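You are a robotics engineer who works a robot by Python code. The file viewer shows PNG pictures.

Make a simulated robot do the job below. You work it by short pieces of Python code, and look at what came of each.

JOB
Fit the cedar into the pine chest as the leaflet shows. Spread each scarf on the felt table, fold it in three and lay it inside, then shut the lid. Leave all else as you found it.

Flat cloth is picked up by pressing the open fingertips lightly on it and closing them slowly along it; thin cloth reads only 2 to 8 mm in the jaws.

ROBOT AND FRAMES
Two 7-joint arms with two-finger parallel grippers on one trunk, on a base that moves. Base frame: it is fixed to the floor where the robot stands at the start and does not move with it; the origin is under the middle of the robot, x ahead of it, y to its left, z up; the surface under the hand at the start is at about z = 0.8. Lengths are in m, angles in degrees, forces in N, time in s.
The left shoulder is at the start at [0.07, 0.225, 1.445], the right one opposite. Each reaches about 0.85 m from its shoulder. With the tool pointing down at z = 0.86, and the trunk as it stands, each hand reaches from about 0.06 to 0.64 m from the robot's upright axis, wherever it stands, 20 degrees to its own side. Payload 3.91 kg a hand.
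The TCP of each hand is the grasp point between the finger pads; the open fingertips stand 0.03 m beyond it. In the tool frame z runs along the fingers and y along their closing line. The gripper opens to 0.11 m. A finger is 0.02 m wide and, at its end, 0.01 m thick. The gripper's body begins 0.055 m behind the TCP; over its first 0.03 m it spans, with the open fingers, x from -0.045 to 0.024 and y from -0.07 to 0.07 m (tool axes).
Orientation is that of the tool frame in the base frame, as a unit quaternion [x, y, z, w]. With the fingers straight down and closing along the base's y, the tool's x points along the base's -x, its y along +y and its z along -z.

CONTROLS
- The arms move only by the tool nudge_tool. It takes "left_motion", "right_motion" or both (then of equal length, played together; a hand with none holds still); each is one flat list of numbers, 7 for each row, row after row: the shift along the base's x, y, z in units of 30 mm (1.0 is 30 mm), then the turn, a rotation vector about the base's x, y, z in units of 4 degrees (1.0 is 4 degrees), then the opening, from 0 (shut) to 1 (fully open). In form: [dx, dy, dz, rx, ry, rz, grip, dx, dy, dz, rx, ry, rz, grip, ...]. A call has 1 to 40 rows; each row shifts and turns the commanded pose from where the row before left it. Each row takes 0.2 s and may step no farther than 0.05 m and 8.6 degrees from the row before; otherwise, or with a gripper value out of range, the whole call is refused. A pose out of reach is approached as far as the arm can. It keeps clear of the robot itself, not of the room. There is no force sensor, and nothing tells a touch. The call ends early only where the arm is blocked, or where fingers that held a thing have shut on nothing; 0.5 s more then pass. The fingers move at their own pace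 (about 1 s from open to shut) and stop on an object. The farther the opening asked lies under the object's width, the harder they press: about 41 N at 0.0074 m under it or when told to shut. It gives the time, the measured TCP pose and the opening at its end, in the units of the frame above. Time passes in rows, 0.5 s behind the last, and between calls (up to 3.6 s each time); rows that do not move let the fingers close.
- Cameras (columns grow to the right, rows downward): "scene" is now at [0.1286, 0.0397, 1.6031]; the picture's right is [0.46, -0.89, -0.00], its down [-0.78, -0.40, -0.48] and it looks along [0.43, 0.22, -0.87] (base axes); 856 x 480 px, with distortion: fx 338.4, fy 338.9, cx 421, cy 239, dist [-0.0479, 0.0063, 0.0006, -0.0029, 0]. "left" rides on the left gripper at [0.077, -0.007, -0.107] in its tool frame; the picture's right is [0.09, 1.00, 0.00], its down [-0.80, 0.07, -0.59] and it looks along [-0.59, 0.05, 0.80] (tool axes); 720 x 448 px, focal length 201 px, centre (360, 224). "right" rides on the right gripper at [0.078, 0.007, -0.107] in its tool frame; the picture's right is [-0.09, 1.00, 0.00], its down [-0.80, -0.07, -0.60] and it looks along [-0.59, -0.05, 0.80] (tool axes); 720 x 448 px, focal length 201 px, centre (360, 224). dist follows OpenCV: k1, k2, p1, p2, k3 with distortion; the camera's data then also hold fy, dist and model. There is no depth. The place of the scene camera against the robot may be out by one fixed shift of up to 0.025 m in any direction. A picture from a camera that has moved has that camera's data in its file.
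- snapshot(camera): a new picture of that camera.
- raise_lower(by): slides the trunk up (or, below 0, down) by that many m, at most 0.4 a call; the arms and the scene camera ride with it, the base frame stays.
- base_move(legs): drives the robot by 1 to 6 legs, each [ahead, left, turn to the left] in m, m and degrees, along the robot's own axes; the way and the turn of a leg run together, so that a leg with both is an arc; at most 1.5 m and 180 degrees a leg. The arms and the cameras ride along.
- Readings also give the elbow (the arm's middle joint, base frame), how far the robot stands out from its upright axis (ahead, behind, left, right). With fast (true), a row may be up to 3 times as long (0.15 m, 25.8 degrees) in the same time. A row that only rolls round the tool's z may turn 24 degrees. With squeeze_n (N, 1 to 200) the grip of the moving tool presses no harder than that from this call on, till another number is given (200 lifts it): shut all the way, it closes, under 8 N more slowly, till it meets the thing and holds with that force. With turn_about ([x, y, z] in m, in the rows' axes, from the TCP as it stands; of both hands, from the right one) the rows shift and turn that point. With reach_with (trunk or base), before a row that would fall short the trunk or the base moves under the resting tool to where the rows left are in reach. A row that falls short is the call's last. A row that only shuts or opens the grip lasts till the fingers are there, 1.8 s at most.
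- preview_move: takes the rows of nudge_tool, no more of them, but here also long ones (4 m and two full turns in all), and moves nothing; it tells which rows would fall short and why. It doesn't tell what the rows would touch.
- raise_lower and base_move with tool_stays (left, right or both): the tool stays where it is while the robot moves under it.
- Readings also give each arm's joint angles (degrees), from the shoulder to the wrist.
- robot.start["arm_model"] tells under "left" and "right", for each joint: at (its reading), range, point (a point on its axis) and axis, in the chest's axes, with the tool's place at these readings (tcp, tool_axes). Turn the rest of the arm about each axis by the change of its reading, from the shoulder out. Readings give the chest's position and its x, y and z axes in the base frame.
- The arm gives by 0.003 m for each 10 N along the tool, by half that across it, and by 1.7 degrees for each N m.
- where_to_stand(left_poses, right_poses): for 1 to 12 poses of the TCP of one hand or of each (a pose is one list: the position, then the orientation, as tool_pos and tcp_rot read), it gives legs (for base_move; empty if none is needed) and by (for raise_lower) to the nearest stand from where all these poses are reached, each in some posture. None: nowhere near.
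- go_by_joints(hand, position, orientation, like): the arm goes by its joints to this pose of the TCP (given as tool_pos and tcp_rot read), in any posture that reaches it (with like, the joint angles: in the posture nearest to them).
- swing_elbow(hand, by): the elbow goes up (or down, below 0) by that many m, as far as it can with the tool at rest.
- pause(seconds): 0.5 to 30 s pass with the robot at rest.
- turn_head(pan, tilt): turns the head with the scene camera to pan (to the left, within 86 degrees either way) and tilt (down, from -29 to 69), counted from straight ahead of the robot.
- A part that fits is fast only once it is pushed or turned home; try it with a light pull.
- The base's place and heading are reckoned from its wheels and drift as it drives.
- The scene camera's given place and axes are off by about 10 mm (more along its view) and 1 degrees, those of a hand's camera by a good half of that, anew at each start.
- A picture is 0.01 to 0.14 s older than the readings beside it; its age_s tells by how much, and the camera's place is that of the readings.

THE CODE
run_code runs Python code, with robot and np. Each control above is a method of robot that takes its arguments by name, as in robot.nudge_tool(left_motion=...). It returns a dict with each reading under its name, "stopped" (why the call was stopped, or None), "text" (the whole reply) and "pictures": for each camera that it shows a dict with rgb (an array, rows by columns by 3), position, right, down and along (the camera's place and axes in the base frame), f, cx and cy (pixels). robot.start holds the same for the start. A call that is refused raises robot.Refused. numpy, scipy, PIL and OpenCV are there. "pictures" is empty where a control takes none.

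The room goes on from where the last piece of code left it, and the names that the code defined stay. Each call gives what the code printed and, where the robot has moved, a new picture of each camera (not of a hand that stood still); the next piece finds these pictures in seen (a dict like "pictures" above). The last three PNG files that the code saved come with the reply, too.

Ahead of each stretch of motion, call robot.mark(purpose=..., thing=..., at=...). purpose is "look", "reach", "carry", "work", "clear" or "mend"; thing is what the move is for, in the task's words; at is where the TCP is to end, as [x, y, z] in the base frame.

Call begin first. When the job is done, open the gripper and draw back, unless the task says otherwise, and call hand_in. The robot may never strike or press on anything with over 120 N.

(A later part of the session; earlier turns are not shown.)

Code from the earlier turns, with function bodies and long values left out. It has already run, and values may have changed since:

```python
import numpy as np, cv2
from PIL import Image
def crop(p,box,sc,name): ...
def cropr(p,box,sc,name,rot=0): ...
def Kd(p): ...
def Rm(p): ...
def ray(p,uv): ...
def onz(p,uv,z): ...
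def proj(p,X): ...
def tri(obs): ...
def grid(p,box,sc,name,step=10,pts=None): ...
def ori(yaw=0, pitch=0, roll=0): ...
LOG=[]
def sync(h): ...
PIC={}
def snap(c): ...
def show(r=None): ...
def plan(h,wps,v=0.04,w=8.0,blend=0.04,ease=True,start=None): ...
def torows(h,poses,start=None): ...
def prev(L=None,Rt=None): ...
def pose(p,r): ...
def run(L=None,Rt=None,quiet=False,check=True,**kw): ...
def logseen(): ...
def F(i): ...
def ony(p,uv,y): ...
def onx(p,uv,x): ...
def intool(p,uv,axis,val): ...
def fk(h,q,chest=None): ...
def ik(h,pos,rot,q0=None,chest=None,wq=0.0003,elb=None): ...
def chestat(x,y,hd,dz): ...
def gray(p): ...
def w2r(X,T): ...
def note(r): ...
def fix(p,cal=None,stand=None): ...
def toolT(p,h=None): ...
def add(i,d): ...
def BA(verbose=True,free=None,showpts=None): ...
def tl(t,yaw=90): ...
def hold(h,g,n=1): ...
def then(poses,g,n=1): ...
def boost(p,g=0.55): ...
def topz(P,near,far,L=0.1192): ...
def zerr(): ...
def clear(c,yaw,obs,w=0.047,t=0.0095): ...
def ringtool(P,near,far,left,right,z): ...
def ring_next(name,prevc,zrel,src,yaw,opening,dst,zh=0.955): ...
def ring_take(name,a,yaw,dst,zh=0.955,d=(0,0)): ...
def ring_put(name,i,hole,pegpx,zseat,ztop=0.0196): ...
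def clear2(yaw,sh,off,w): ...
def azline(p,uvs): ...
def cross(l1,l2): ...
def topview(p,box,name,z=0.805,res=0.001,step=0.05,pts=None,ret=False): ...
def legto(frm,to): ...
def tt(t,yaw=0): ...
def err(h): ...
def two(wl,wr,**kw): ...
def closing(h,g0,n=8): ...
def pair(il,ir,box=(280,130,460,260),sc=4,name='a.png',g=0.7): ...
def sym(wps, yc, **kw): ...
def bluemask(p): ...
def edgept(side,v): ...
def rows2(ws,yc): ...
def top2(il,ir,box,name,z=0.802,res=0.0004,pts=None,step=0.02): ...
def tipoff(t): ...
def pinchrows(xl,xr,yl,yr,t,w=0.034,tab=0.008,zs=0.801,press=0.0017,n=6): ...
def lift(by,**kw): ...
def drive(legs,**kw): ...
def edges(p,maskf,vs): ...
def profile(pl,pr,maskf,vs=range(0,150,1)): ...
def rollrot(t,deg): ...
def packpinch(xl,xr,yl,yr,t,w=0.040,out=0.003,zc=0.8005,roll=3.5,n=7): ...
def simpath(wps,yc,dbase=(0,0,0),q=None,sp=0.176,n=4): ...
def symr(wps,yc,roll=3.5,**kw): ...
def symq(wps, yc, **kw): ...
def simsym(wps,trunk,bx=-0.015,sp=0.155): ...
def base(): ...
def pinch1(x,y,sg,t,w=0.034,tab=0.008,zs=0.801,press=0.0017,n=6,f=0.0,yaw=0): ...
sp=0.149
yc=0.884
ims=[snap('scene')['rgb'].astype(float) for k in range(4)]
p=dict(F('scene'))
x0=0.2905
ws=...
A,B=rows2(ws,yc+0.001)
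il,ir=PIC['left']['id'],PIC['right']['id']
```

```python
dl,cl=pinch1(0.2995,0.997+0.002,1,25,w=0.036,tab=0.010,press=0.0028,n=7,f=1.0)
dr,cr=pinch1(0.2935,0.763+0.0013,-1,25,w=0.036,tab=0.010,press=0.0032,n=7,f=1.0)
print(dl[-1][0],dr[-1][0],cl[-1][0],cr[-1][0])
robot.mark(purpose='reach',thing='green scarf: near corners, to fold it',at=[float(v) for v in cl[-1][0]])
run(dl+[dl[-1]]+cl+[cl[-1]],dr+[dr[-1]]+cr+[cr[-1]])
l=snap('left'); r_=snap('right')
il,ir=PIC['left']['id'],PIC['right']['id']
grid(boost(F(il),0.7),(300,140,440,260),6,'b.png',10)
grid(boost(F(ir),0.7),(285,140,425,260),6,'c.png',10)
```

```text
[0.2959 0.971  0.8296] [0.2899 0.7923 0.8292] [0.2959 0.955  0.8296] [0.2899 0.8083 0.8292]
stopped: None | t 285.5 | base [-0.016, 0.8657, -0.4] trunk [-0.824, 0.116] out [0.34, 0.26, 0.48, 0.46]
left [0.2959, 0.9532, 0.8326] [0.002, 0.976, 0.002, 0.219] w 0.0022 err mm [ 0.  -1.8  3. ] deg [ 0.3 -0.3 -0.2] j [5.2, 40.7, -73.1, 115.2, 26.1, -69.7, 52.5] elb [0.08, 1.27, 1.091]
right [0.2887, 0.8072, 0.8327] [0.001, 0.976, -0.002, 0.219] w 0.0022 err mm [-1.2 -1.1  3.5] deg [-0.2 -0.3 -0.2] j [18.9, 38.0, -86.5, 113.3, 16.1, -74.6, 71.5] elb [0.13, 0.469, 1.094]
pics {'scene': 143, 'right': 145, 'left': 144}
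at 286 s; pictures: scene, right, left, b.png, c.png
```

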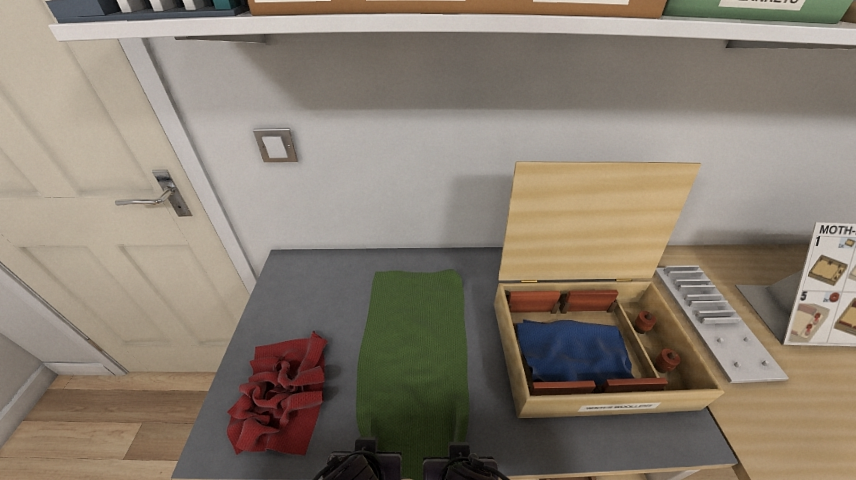

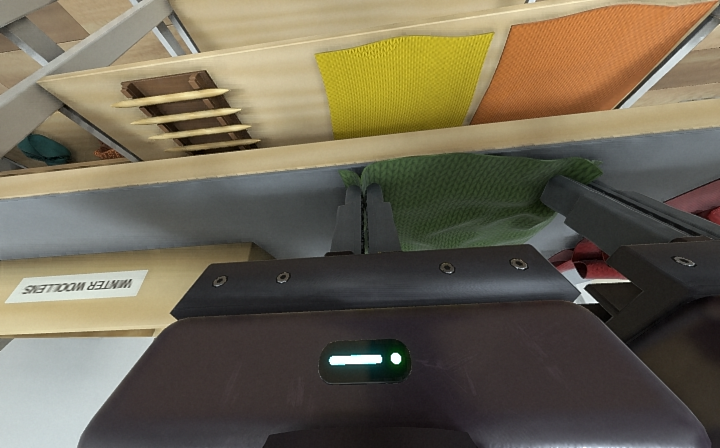

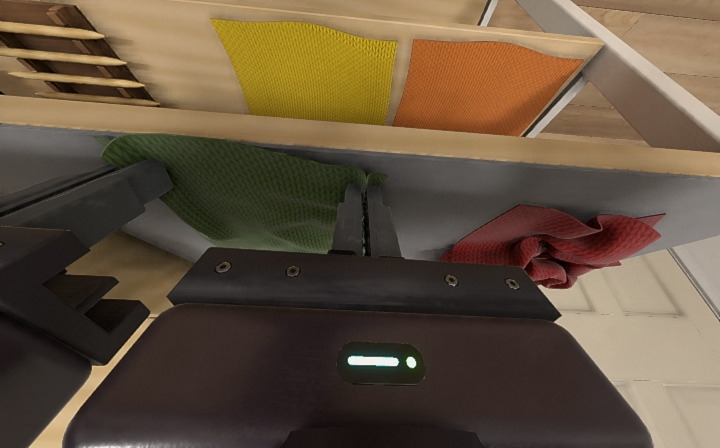

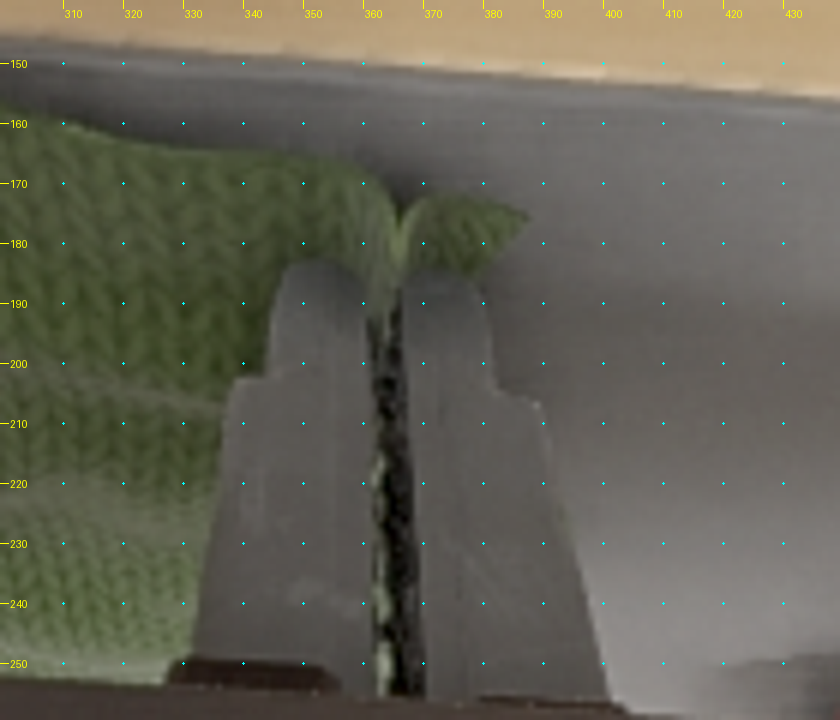

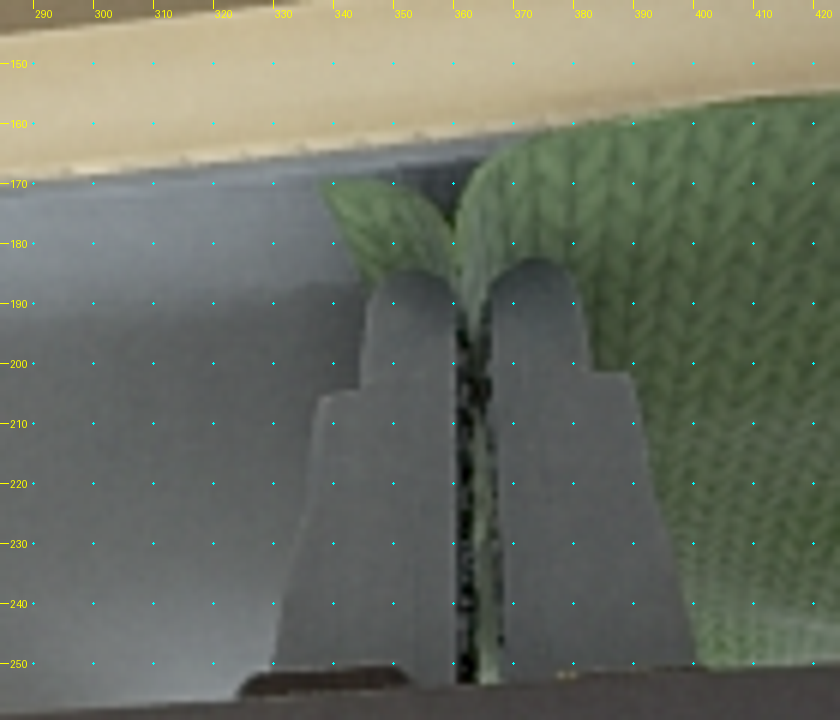

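```python
sp=0.148; yc=0.880
A,B=symq([(0.305,sp,0.852,27,0,0,0.014),(0.44,sp,0.975,41,0,0,0.026),(0.576,sp,1.103,54,0,0,0.026)],[0.8815,0.881,0.880],blend=0.03)
print(len(A))
robot.mark(purpose='work',thing='green scarf: fold in three',at=[0.576,yc+sp/2,1.103])
run(A,B)
```

```text
18
stopped: None | t 289.6 | base [-0.0161, 0.8657, -0.4] trunk [-0.824, 0.116] out [0.62, 0.26, 0.41, 0.41]
left [0.5757, 0.952, 1.1046] [0.001, 0.891, 0.0, 0.455] w 0.0022 err mm [-0.3 -2.   1.6] deg [ 0.1 -0.1 -0.1] j [26.1, 23.4, -41.6, 111.7, 12.4, -75.5, 34.6] elb [0.189, 1.195, 1.084]
right [0.5746, 0.8044, 1.1039] [0.001, 0.891, 0.001, 0.455] w 0.0022 err mm [-1.4 -1.6  0.9] deg [ 0.2 -0.1 -0.1] j [33.6, 24.4, -49.2, 109.3, 3.7, -77.5, 49.9] elb [0.214, 0.528, 1.103]
pics {'scene': 143, 'right': 147, 'left': 146}
at 290 s; pictures: scene, right, left
```

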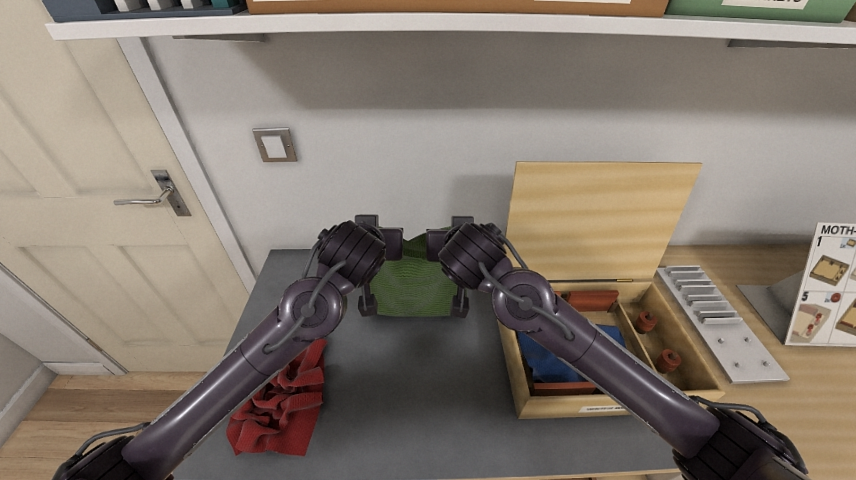

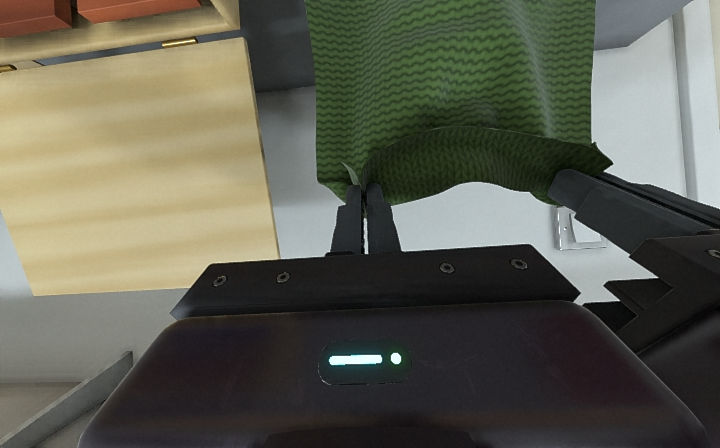

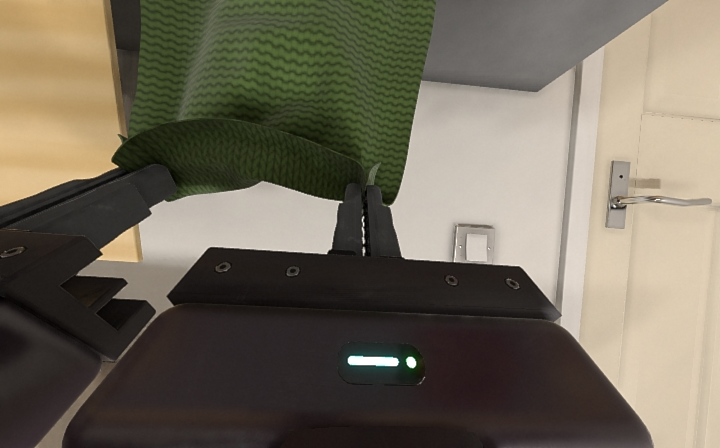

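```python
s=snap('scene')
topview(F('scene'),(0.5,0.9,0.63,1.13),'tv.png',res=0.0005)
```

```text
at 291 s; pictures: tv.png
```

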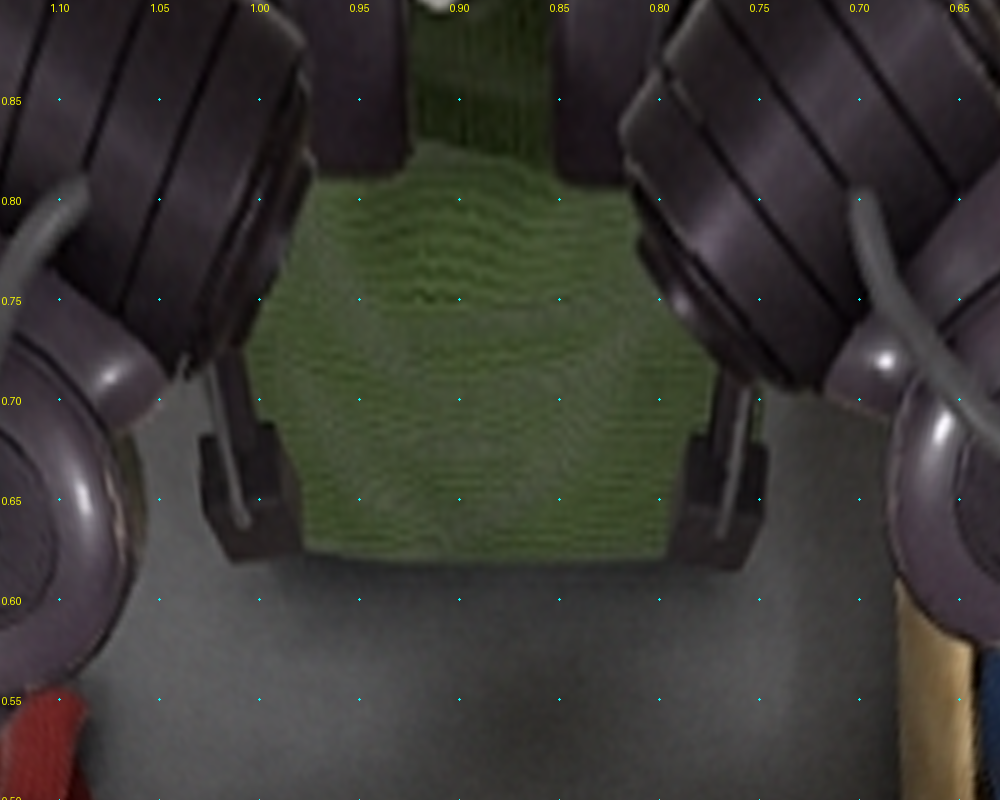

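```python
sp=0.154
A,B=symq([(0.606,0.151,1.082,52,0,0,0.024),(0.749,sp,0.944,40,0,0,0.024)],yc,blend=0.02)
run(A,B)
s=snap('scene'); l=snap('left'); r_=snap('right')
topview(F('scene'),(0.5,0.9,0.63,1.13),'tv.png',res=0.0005)
def greenmask(p):
    a=p['rgb'].astype(int); return (a[...,1]>a[...,2]*1.25+3)&(a[...,1]>a[...,0]*1.05)
res=profile(F('left'),F('right'),greenmask)
for k in res: print(k); print(np.round(res[k][::2],3))
```

```text
stopped: None | t 294.1 | base [-0.0161, 0.8657, -0.4] trunk [-0.824, 0.116] out [0.8, 0.26, 0.29, 0.29]
left [0.7496, 0.9543, 0.9452] [0.0, 0.94, 0.001, 0.341] w 0.0022 err mm [ 0.6 -2.7  1.2] deg [0.1 0.1 0. ] j [47.5, -1.1, -28.6, 41.7, -3.4, -48.7, 31.2] elb [0.284, 1.072, 1.14]
right [0.7482, 0.8016, 0.9443] [0.002, 0.939, 0.0, 0.344] w 0.0022 err mm [-0.8 -1.4  0.3] deg [ 0.1 -0.2 -0.2] j [51.9, -2.0, -38.4, 36.9, -8.1, -46.7, 44.1] elb [0.295, 0.66, 1.157]
pics {'scene': 148, 'right': 147, 'left': 146}
right edge
[[0.739 0.758 0.81  0.   ]
 [0.747 0.758 0.815 0.   ]
 [0.756 0.758 0.821 0.   ]
 [0.764 0.758 0.829 0.   ]
 [0.773 0.757 0.838 0.   ]
 [0.78  0.757 0.85  0.   ]
 [0.784 0.756 0.866 0.   ]
 [0.777 0.762 0.889 0.015]]
left edge
[[0.722 1.011 0.793 0.021]
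 [0.732 1.01  0.795 0.011]
 [0.741 1.006 0.803 0.   ]
 [0.753 1.004 0.806 0.   ]
 [0.764 1.002 0.815 0.   ]
 [0.771 0.999 0.828 0.   ]
 [0.779 0.997 0.843 0.   ]
 [0.784 0.995 0.86  0.   ]]
at 294 s; pictures: scene, right, left, tv.png
```

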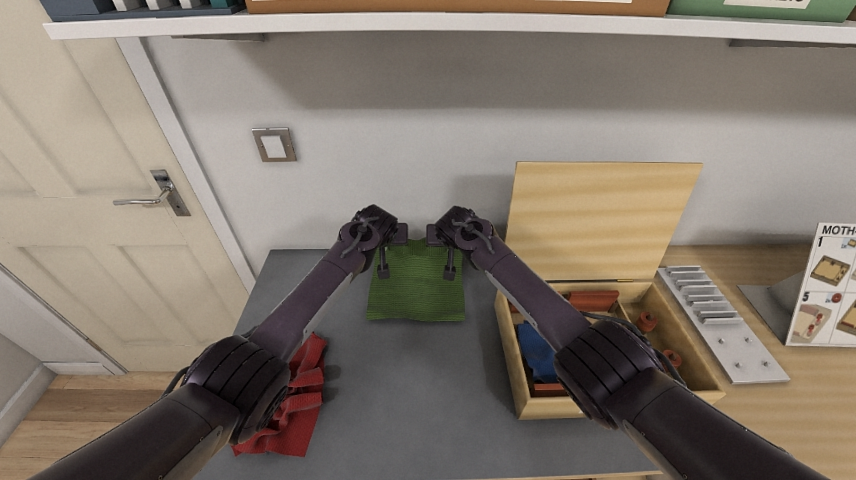

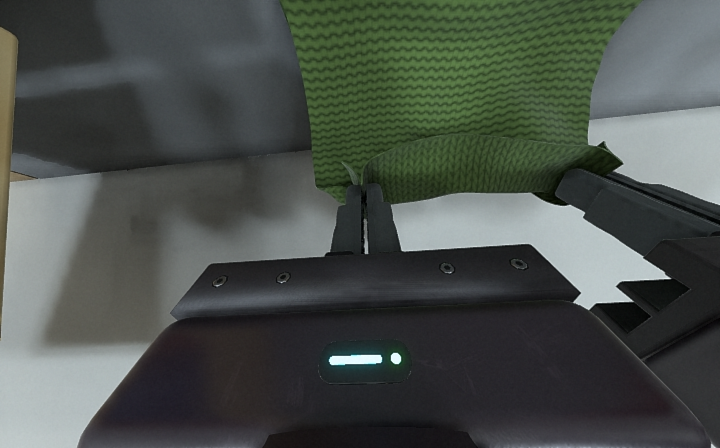

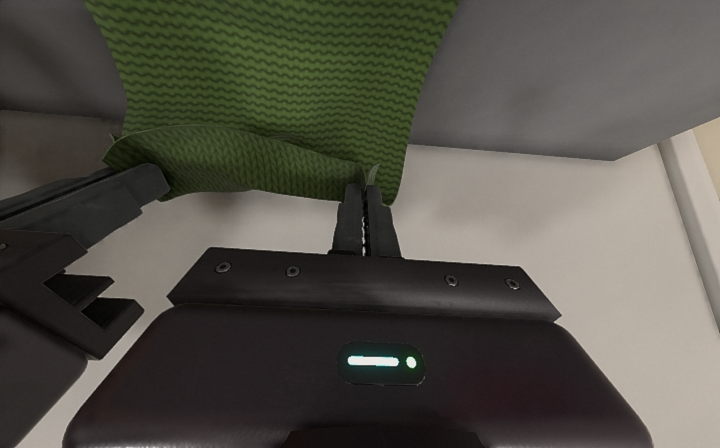

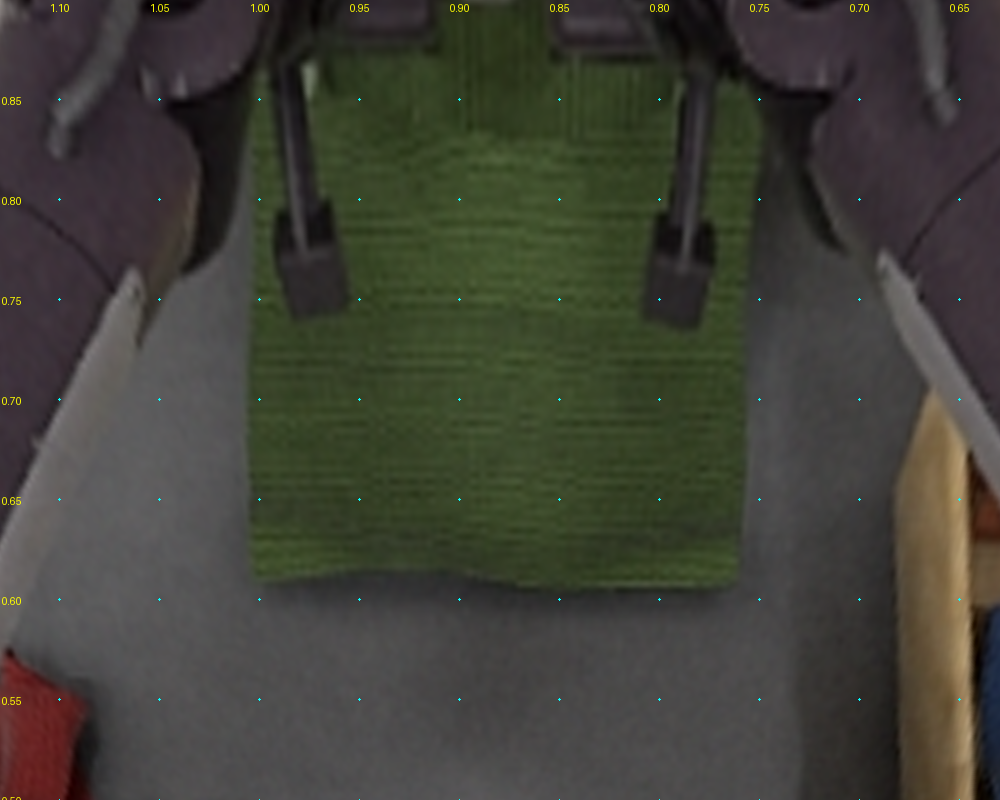

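```python
yc=0.883; x0=0.617
A,B=symq([(0.731,sp,0.921,38,0,0,0.02),(0.655,sp,0.868,28,0,0,0.02),(x0,sp,0.845,25,0,0,0.014)],yc,blend=0.03)
ws=[(x0,sp,0.838,25,0),(x0,sp,0.8348,25,0),(x0,sp,0.8342,25,0)]
for k in range(1,6):
    w=0.040*k/5; ws.append((x0,sp+min(w,0.037),0.8342,25,w))
ws+=[(x0,sp+0.038,0.8342,25,0.040),(x0,sp+0.039,0.840,25,0.040),(x0+0.002,sp+0.044,0.852,24,0.040),(x0+0.004,sp+0.050,0.860,24,0.040)]
A2,B2=rows2(ws,yc)
run(A+A2,B+B2)
s=snap('scene'); l=snap('left'); r_=snap('right')
il,ir=PIC['left']['id'],PIC['right']['id']
top2(il,ir,(0.57,0.81,0.71,1.06),'a.png',z=0.805,res=0.0004)
```

```text
stopped: None | t 299.6 | base [-0.0161, 0.8657, -0.4] trunk [-0.824, 0.116] out [0.66, 0.26, 0.3, 0.32]
left [0.6204, 0.9829, 0.8616] [0.001, 0.978, -0.002, 0.207] w 0.0403 err mm [-0.6 -2.1  1.6] deg [-0.2  0.1 -0.2] j [26.2, 4.0, -21.3, 65.1, -10.9, -65.2, 31.3] elb [0.201, 1.102, 1.069]
right [0.62, 0.7789, 0.8609] [0.002, 0.978, 0.002, 0.208] w 0.04 err mm [-1.  -2.1  0.9] deg [ 0.3 -0.  -0.2] j [31.7, 5.4, -31.3, 61.0, -19.6, -63.1, 48.4] elb [0.221, 0.62, 1.084]
pics {'scene': 149, 'right': 151, 'left': 150}
at 300 s; pictures: scene, right, left, a.png
```

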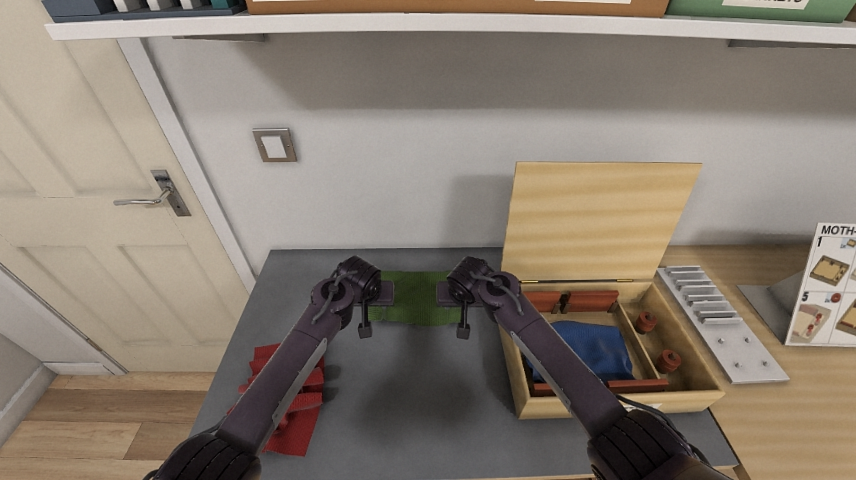

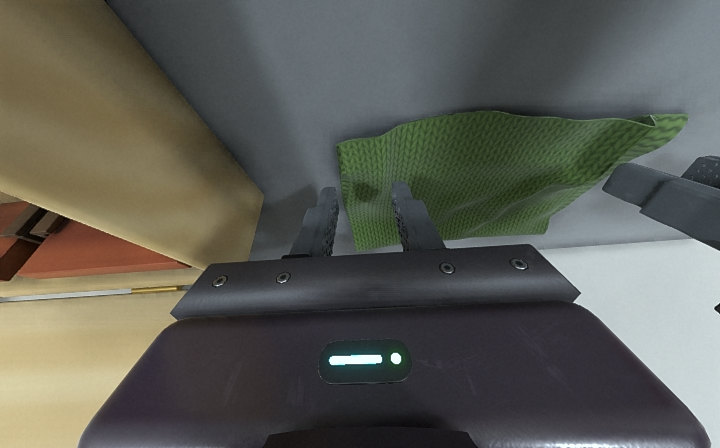

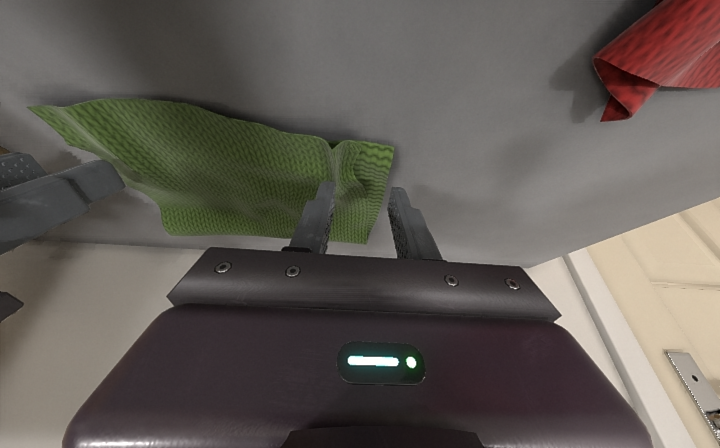

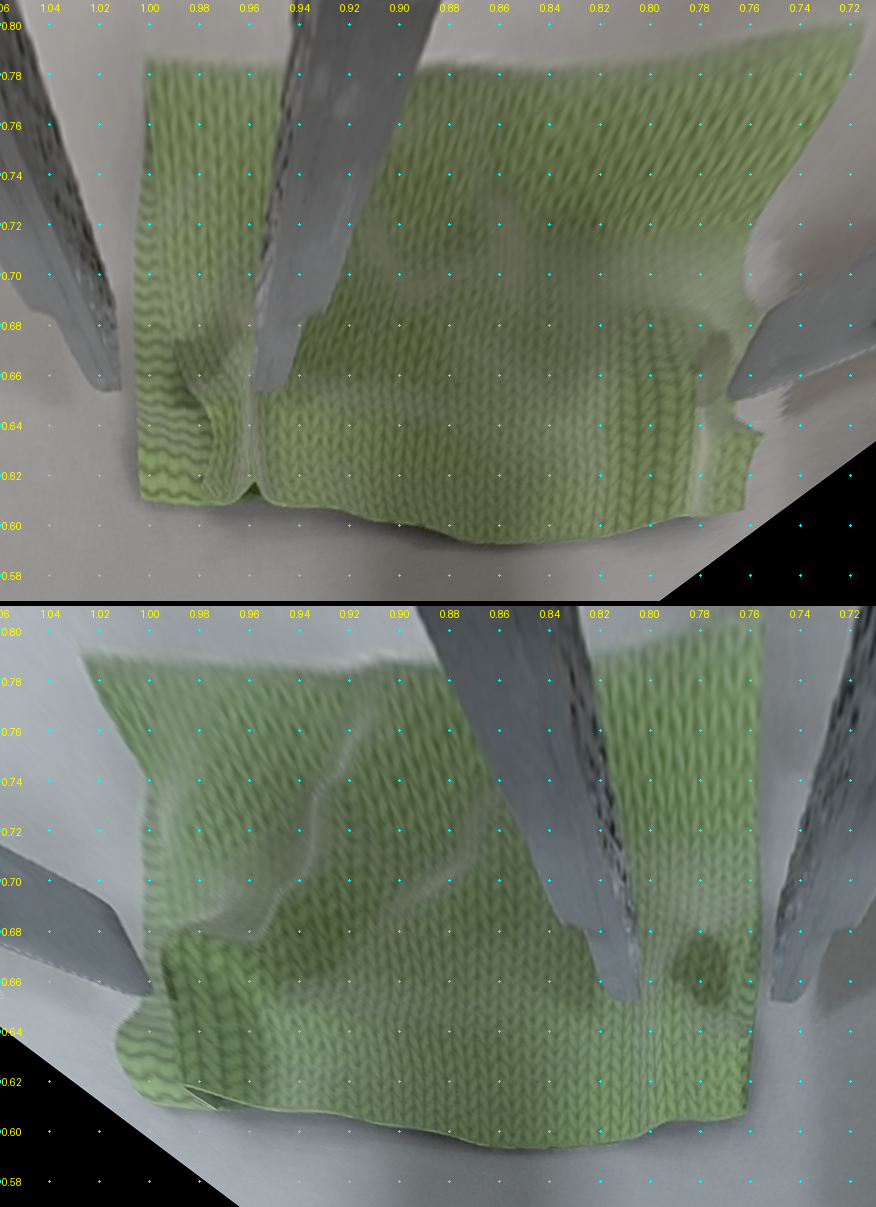

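```python
def rowL(x,yin,w,z,t=24,roll=0): return (np.array([x,yin+w/2,z]),rollrot(t,-roll),w/0.11)
x0=0.618; yi=0.948
Lr=[rowL(x0+0.002,0.958,0.030,0.855),rowL(x0,0.950,0.023,0.848),rowL(x0,yi,0.022,0.840),rowL(x0,yi,0.022,0.835),rowL(x0,yi,0.022,0.8318),rowL(x0,yi,0.022,0.8318)]
for w in(0.029,0.036,0.043,0.049): Lr.append(rowL(x0,yi,w,0.8318))
Lr+=[rowL(x0,yi,0.049,0.8318),rowL(x0,yi,0.049,0.838),rowL(x0+0.002,yi+0.008,0.045,0.848),rowL(x0+0.004,0.968,0.040,0.853)]
robot.mark(purpose='mend',thing='green scarf: smooth the pleat at its corner',at=[x0,0.972,0.833])
run(Lr,None)
l=snap('left'); r_=snap('right')
il,ir=PIC['left']['id'],PIC['right']['id']
top2(il,ir,(0.57,0.72,0.71,1.06),'a.png',z=0.805,res=0.0003)
```

```text
stopped: None | t 302.8 | base [-0.0161, 0.8657, -0.4] trunk [-0.824, 0.116] out [0.66, 0.26, 0.31, 0.32]
left [0.6216, 0.9862, 0.8539] [0.002, 0.979, -0.001, 0.205] w 0.0405 err mm [-0.4 -1.8  0.9] deg [-0.1  0.3 -0.2] j [27.0, 4.7, -22.1, 63.4, -12.6, -63.8, 33.2] elb [0.204, 1.105, 1.071]
right [0.6201, 0.7796, 0.861] [0.002, 0.978, 0.002, 0.208] w 0.04 err mm [-0.9 -1.4  1. ] deg [ 0.3 -0.  -0.2] j [31.8, 5.4, -31.3, 61.0, -19.6, -63.2, 48.4] elb [0.221, 0.62, 1.083]
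pics {'scene': 152, 'right': 154, 'left': 153}
at 303 s; pictures: scene, left, a.png
```

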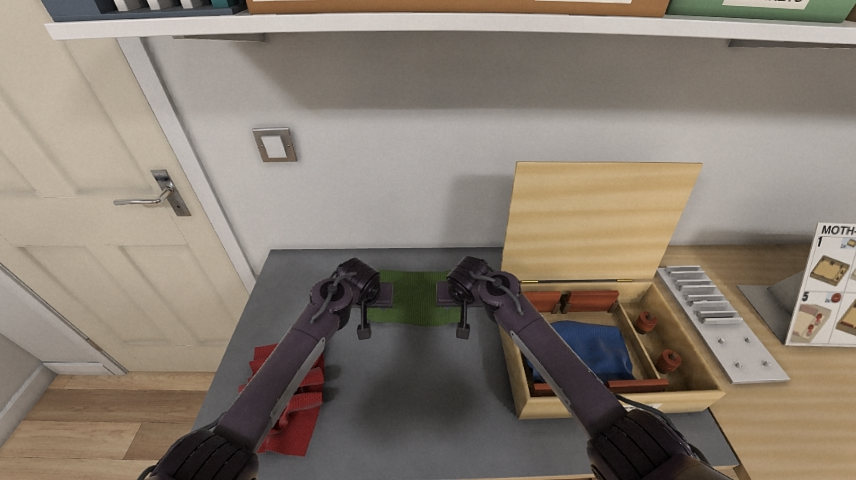

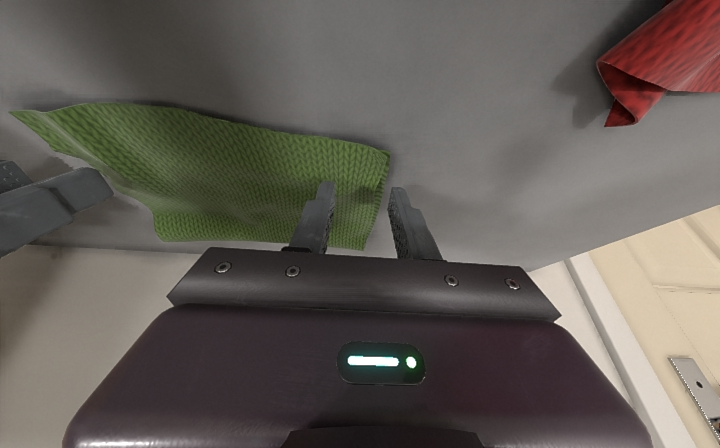

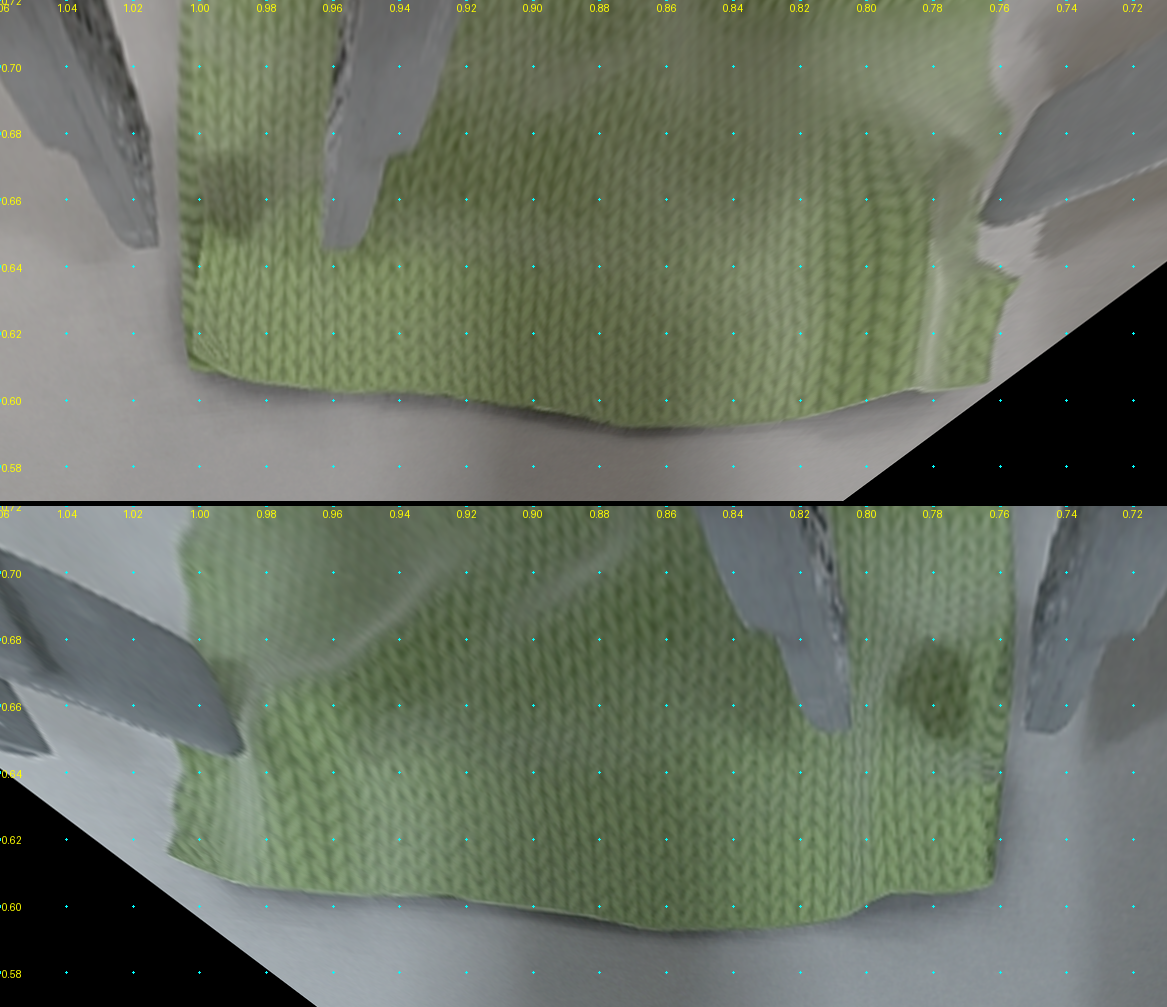

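```python
(dl,cl),(dr,cr)=packpinch(0.628,0.628,1.005+0.002,0.760+0.0015,22,zc=0.7995)
dl[0]=(dl[0][0],rollrot(23,-1.7),dl[0][2]); dr[0]=(dr[0][0],rollrot(23,1.7),dr[0][2])
print(np.round(dl[-1][0],4),np.round(dr[-1][0],4),np.round(cl[-1][0],4),np.round(cr[-1][0],4))
robot.mark(purpose='reach',thing='folded green scarf',at=[float(v) for v in cl[-1][0]])
run(dl+cl[:-1],dr+cr[:-1])
l=snap('left'); r_=snap('right')
il,ir=PIC['left']['id'],PIC['right']['id']
grid(boost(F(il),0.7),(300,140,440,260),7,'b.png',10)
grid(boost(F(ir),0.7),(285,140,425,260),7,'c.png',10)
```

```text
[0.626  0.9919 0.8311] [0.626  0.7766 0.8311] [0.626  0.9744 0.8321] [0.626  0.7941 0.8321]
stopped: None | t 306.3 | base [-0.016, 0.8657, -0.4] trunk [-0.824, 0.116] out [0.67, 0.26, 0.29, 0.3]
left [0.6259, 0.9721, 0.8344] [-0.006, 0.981, -0.03, 0.19] w 0.0025 err mm [-0.1 -2.3  2.3] deg [-0.   0.1  0. ] j [29.2, 1.5, -19.3, 55.9, -13.7, -60.2, 32.5] elb [0.214, 1.089, 1.076]
right [0.6251, 0.7923, 0.8341] [0.009, 0.981, 0.029, 0.193] w 0.0035 err mm [-0.9 -1.8  2. ] deg [-0.  -0.2 -0.4] j [34.0, 1.9, -29.8, 51.6, -18.9, -57.7, 46.9] elb [0.231, 0.638, 1.09]
pics {'scene': 152, 'right': 156, 'left': 155}
at 306 s; pictures: scene, right, left, b.png, c.png
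```

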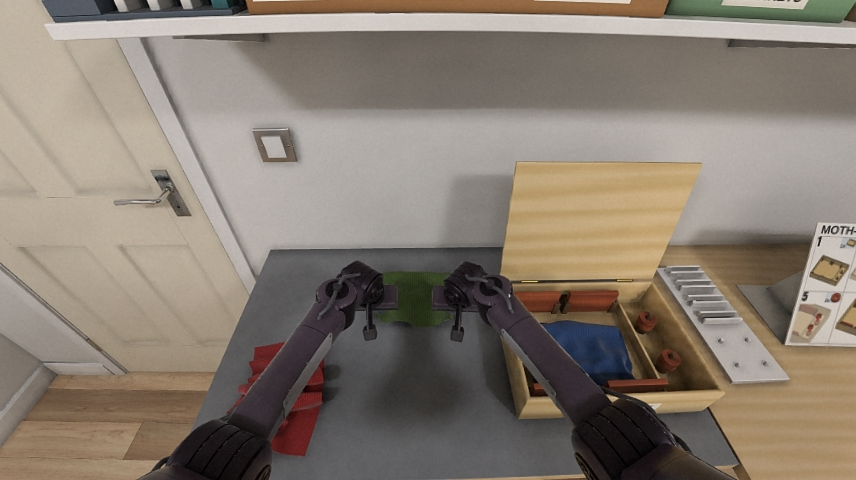

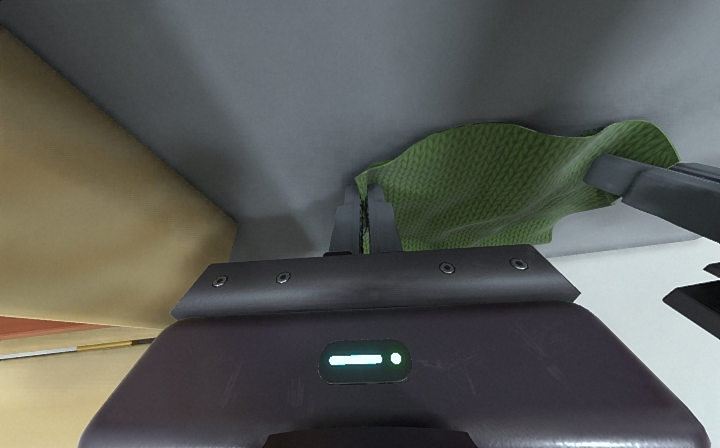

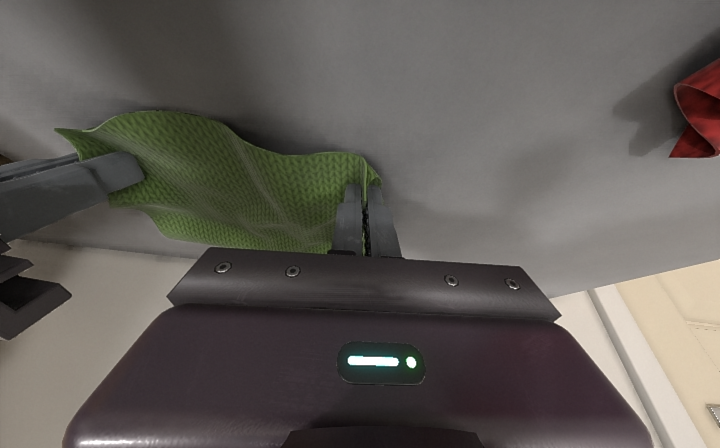

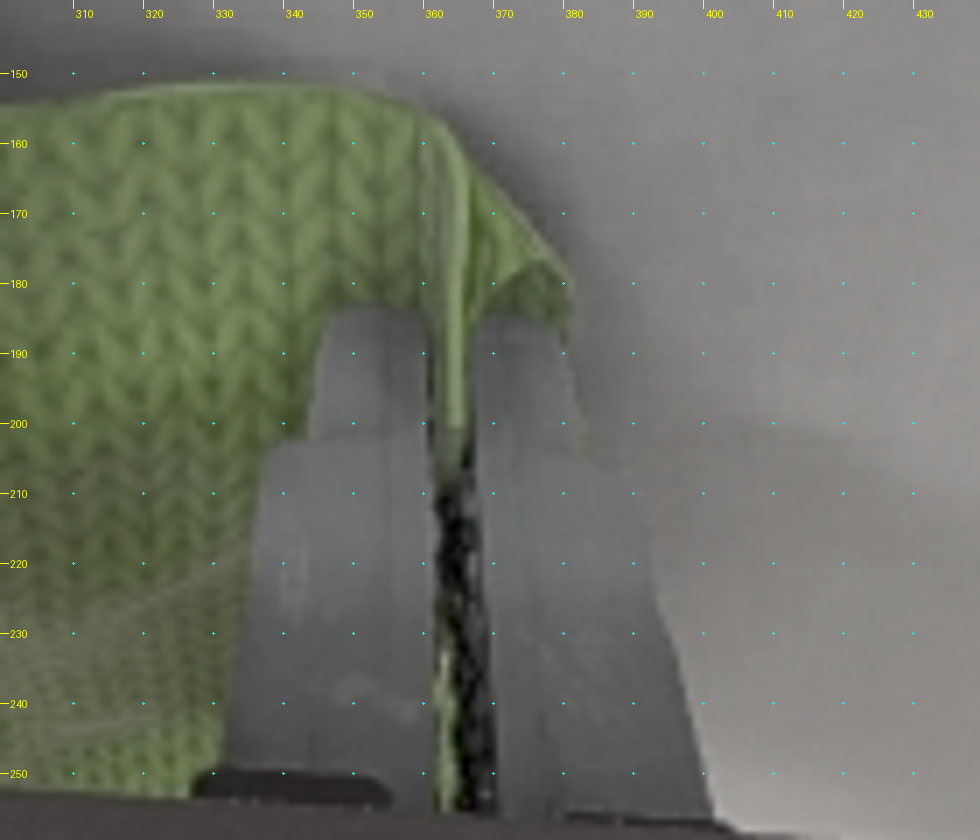

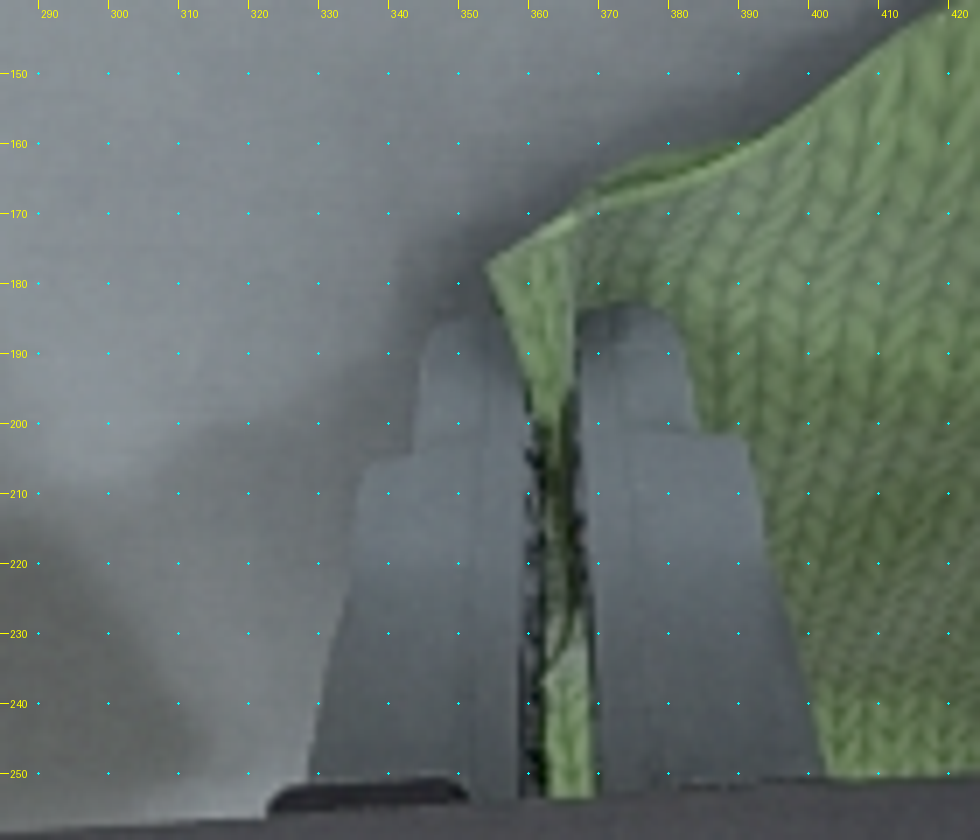

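```python
sp=0.181; yc=0.884
A,B=symq([(0.622,sp,0.895,29,3.5,0,0.016)],yc,blend=0)
robot.mark(purpose='carry',thing='folded green scarf into the pine chest',at=[0.456,0.519+sp/2,0.86])
run(A,B)
l=snap('left'); r_=snap('right')
Image.fromarray(np.vstack([cv2.resize(np.ascontiguousarray(boost(l,0.7)['rgb'][60:270,20:460]),None,fx=3,fy=3,interpolation=cv2.INTER_CUBIC),cv2.resize(np.ascontiguousarray(boost(r_,0.7)['rgb'][60:270,270:710]),None,fx=3,fy=3,interpolation=cv2.INTER_CUBIC)])).save('lr.png')
```

```text
stopped: None | t 307.8 | base [-0.0161, 0.8657, -0.4] trunk [-0.824, 0.116] out [0.66, 0.26, 0.31, 0.32]
left [0.6217, 0.9723, 0.8962] [-0.007, 0.968, -0.031, 0.247] w 0.0025 err mm [-0.3 -2.2  1.2] deg [-0.1  0.4 -0.1] j [23.6, 4.6, -20.1, 73.3, -12.6, -65.0, 33.9] elb [0.188, 1.1049, 1.062]
right [0.6207, 0.7926, 0.8958] [0.008, 0.968, 0.03, 0.249] w 0.0035 err mm [-1.3 -0.9  0.8] deg [ 0.1  0.1 -0. ] j [28.8, 6.4, -30.3, 69.9, -18.4, -63.4, 48.8] elb [0.208, 0.615, 1.075]
pics {'scene': 152, 'right': 158, 'left': 157}
at 308 s; pictures: scene, right, left, lr.png
```

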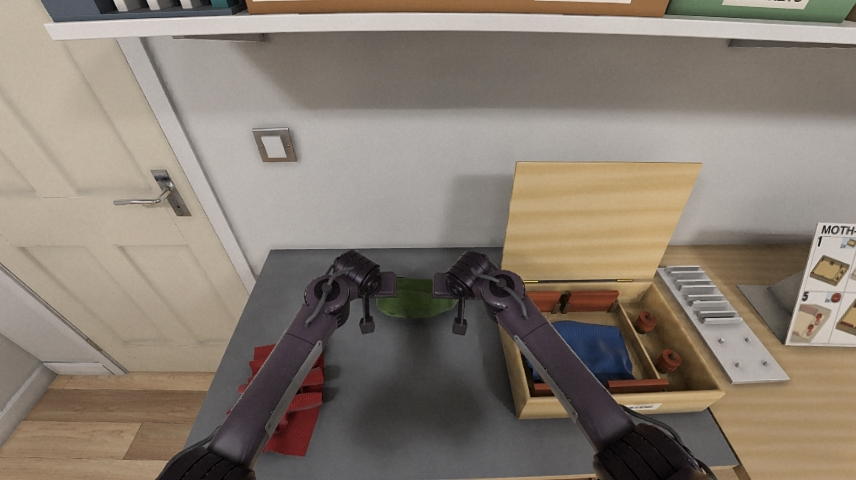

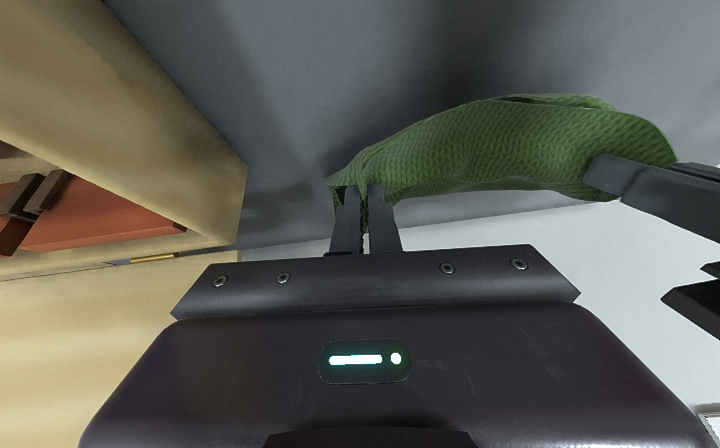

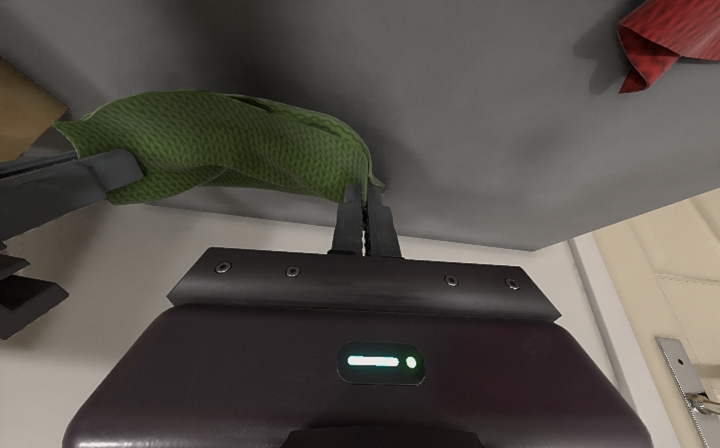

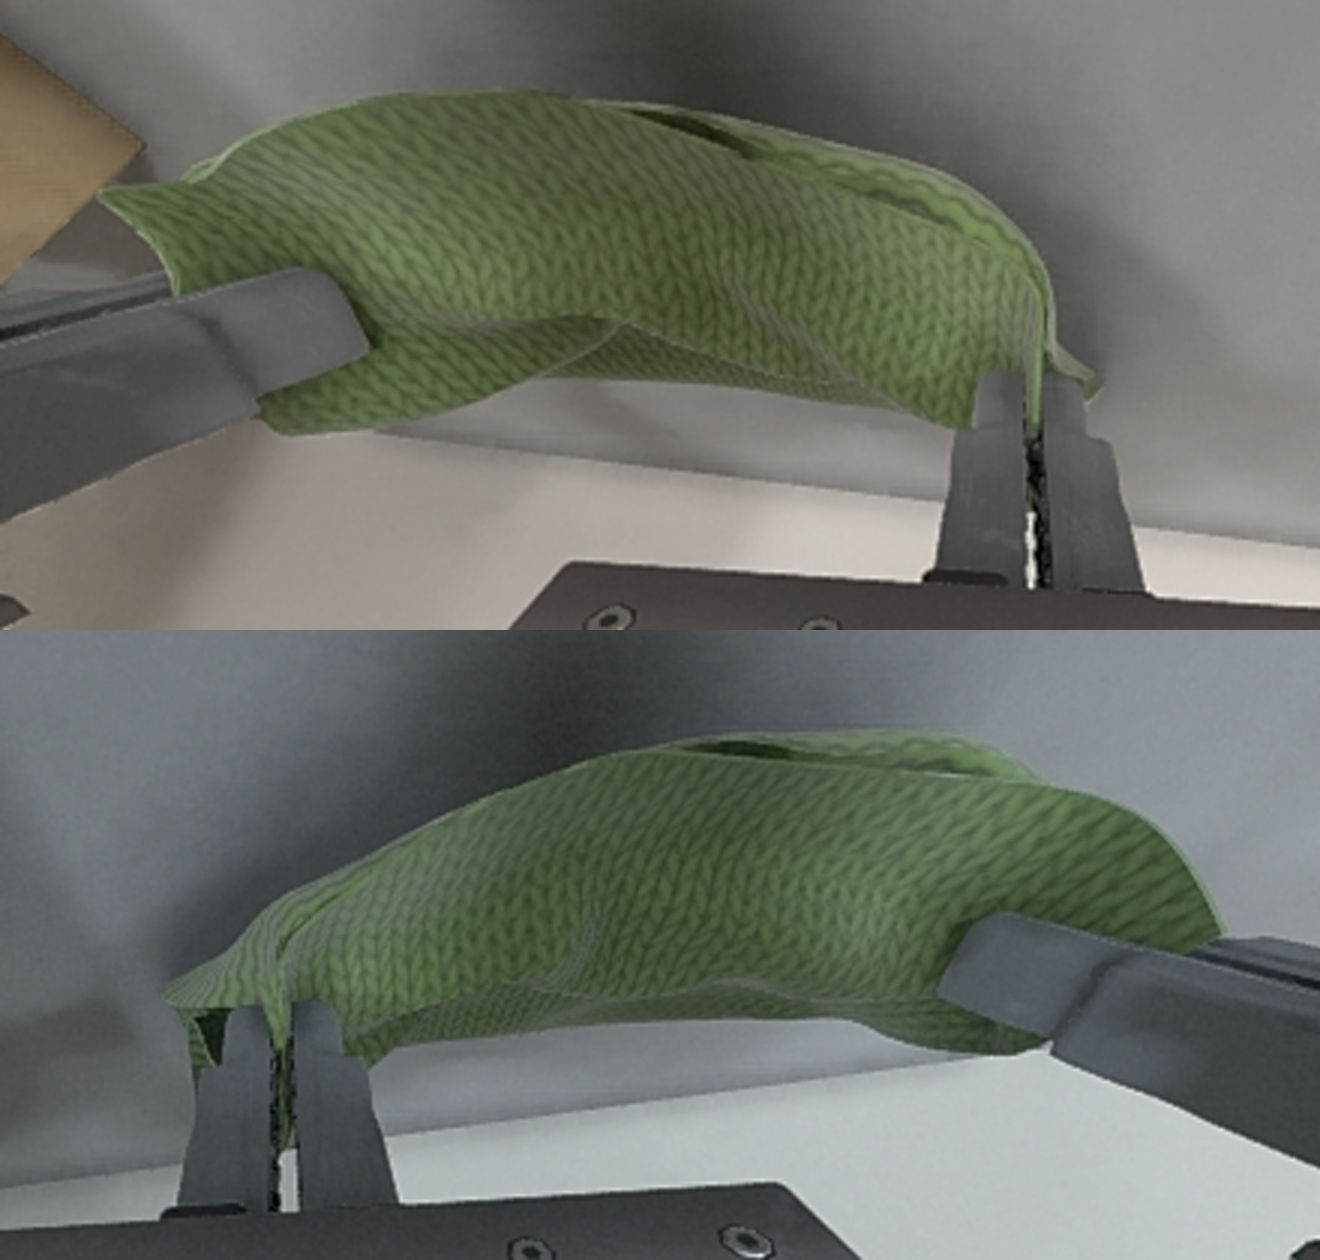

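```python
sp=0.188
A,B=symq([(0.575,0.185,0.99,40,3.5,0,0.022),(0.548,sp,1.10,53,3.0,0,0.024)],[0.878,0.868],blend=0.04)
run(A,B)
```

```text
stopped: None | t 310.7 | base [-0.0161, 0.8657, -0.4] trunk [-0.824, 0.116] out [0.6, 0.26, 0.42, 0.43]
left [0.5479, 0.9598, 1.101] [-0.01, 0.895, -0.024, 0.446] w 0.0025 err mm [-0.1 -2.2  1. ] deg [ 0.   0.  -0.2] j [20.1, 25.3, -37.1, 117.7, 5.1, -75.7, 41.2] elb [0.162, 1.205, 1.076]
right [0.5474, 0.7721, 1.1004] [0.013, 0.895, 0.026, 0.445] w 0.0035 err mm [-0.6 -1.9  0.4] deg [ 0.3  0.1 -0. ] j [23.5, 27.2, -38.2, 117.0, -7.7, -75.8, 55.6] elb [0.172, 0.512, 1.086]
pics {'scene': 152, 'right': 160, 'left': 159}
at 311 s; pictures: scene, right, left
```

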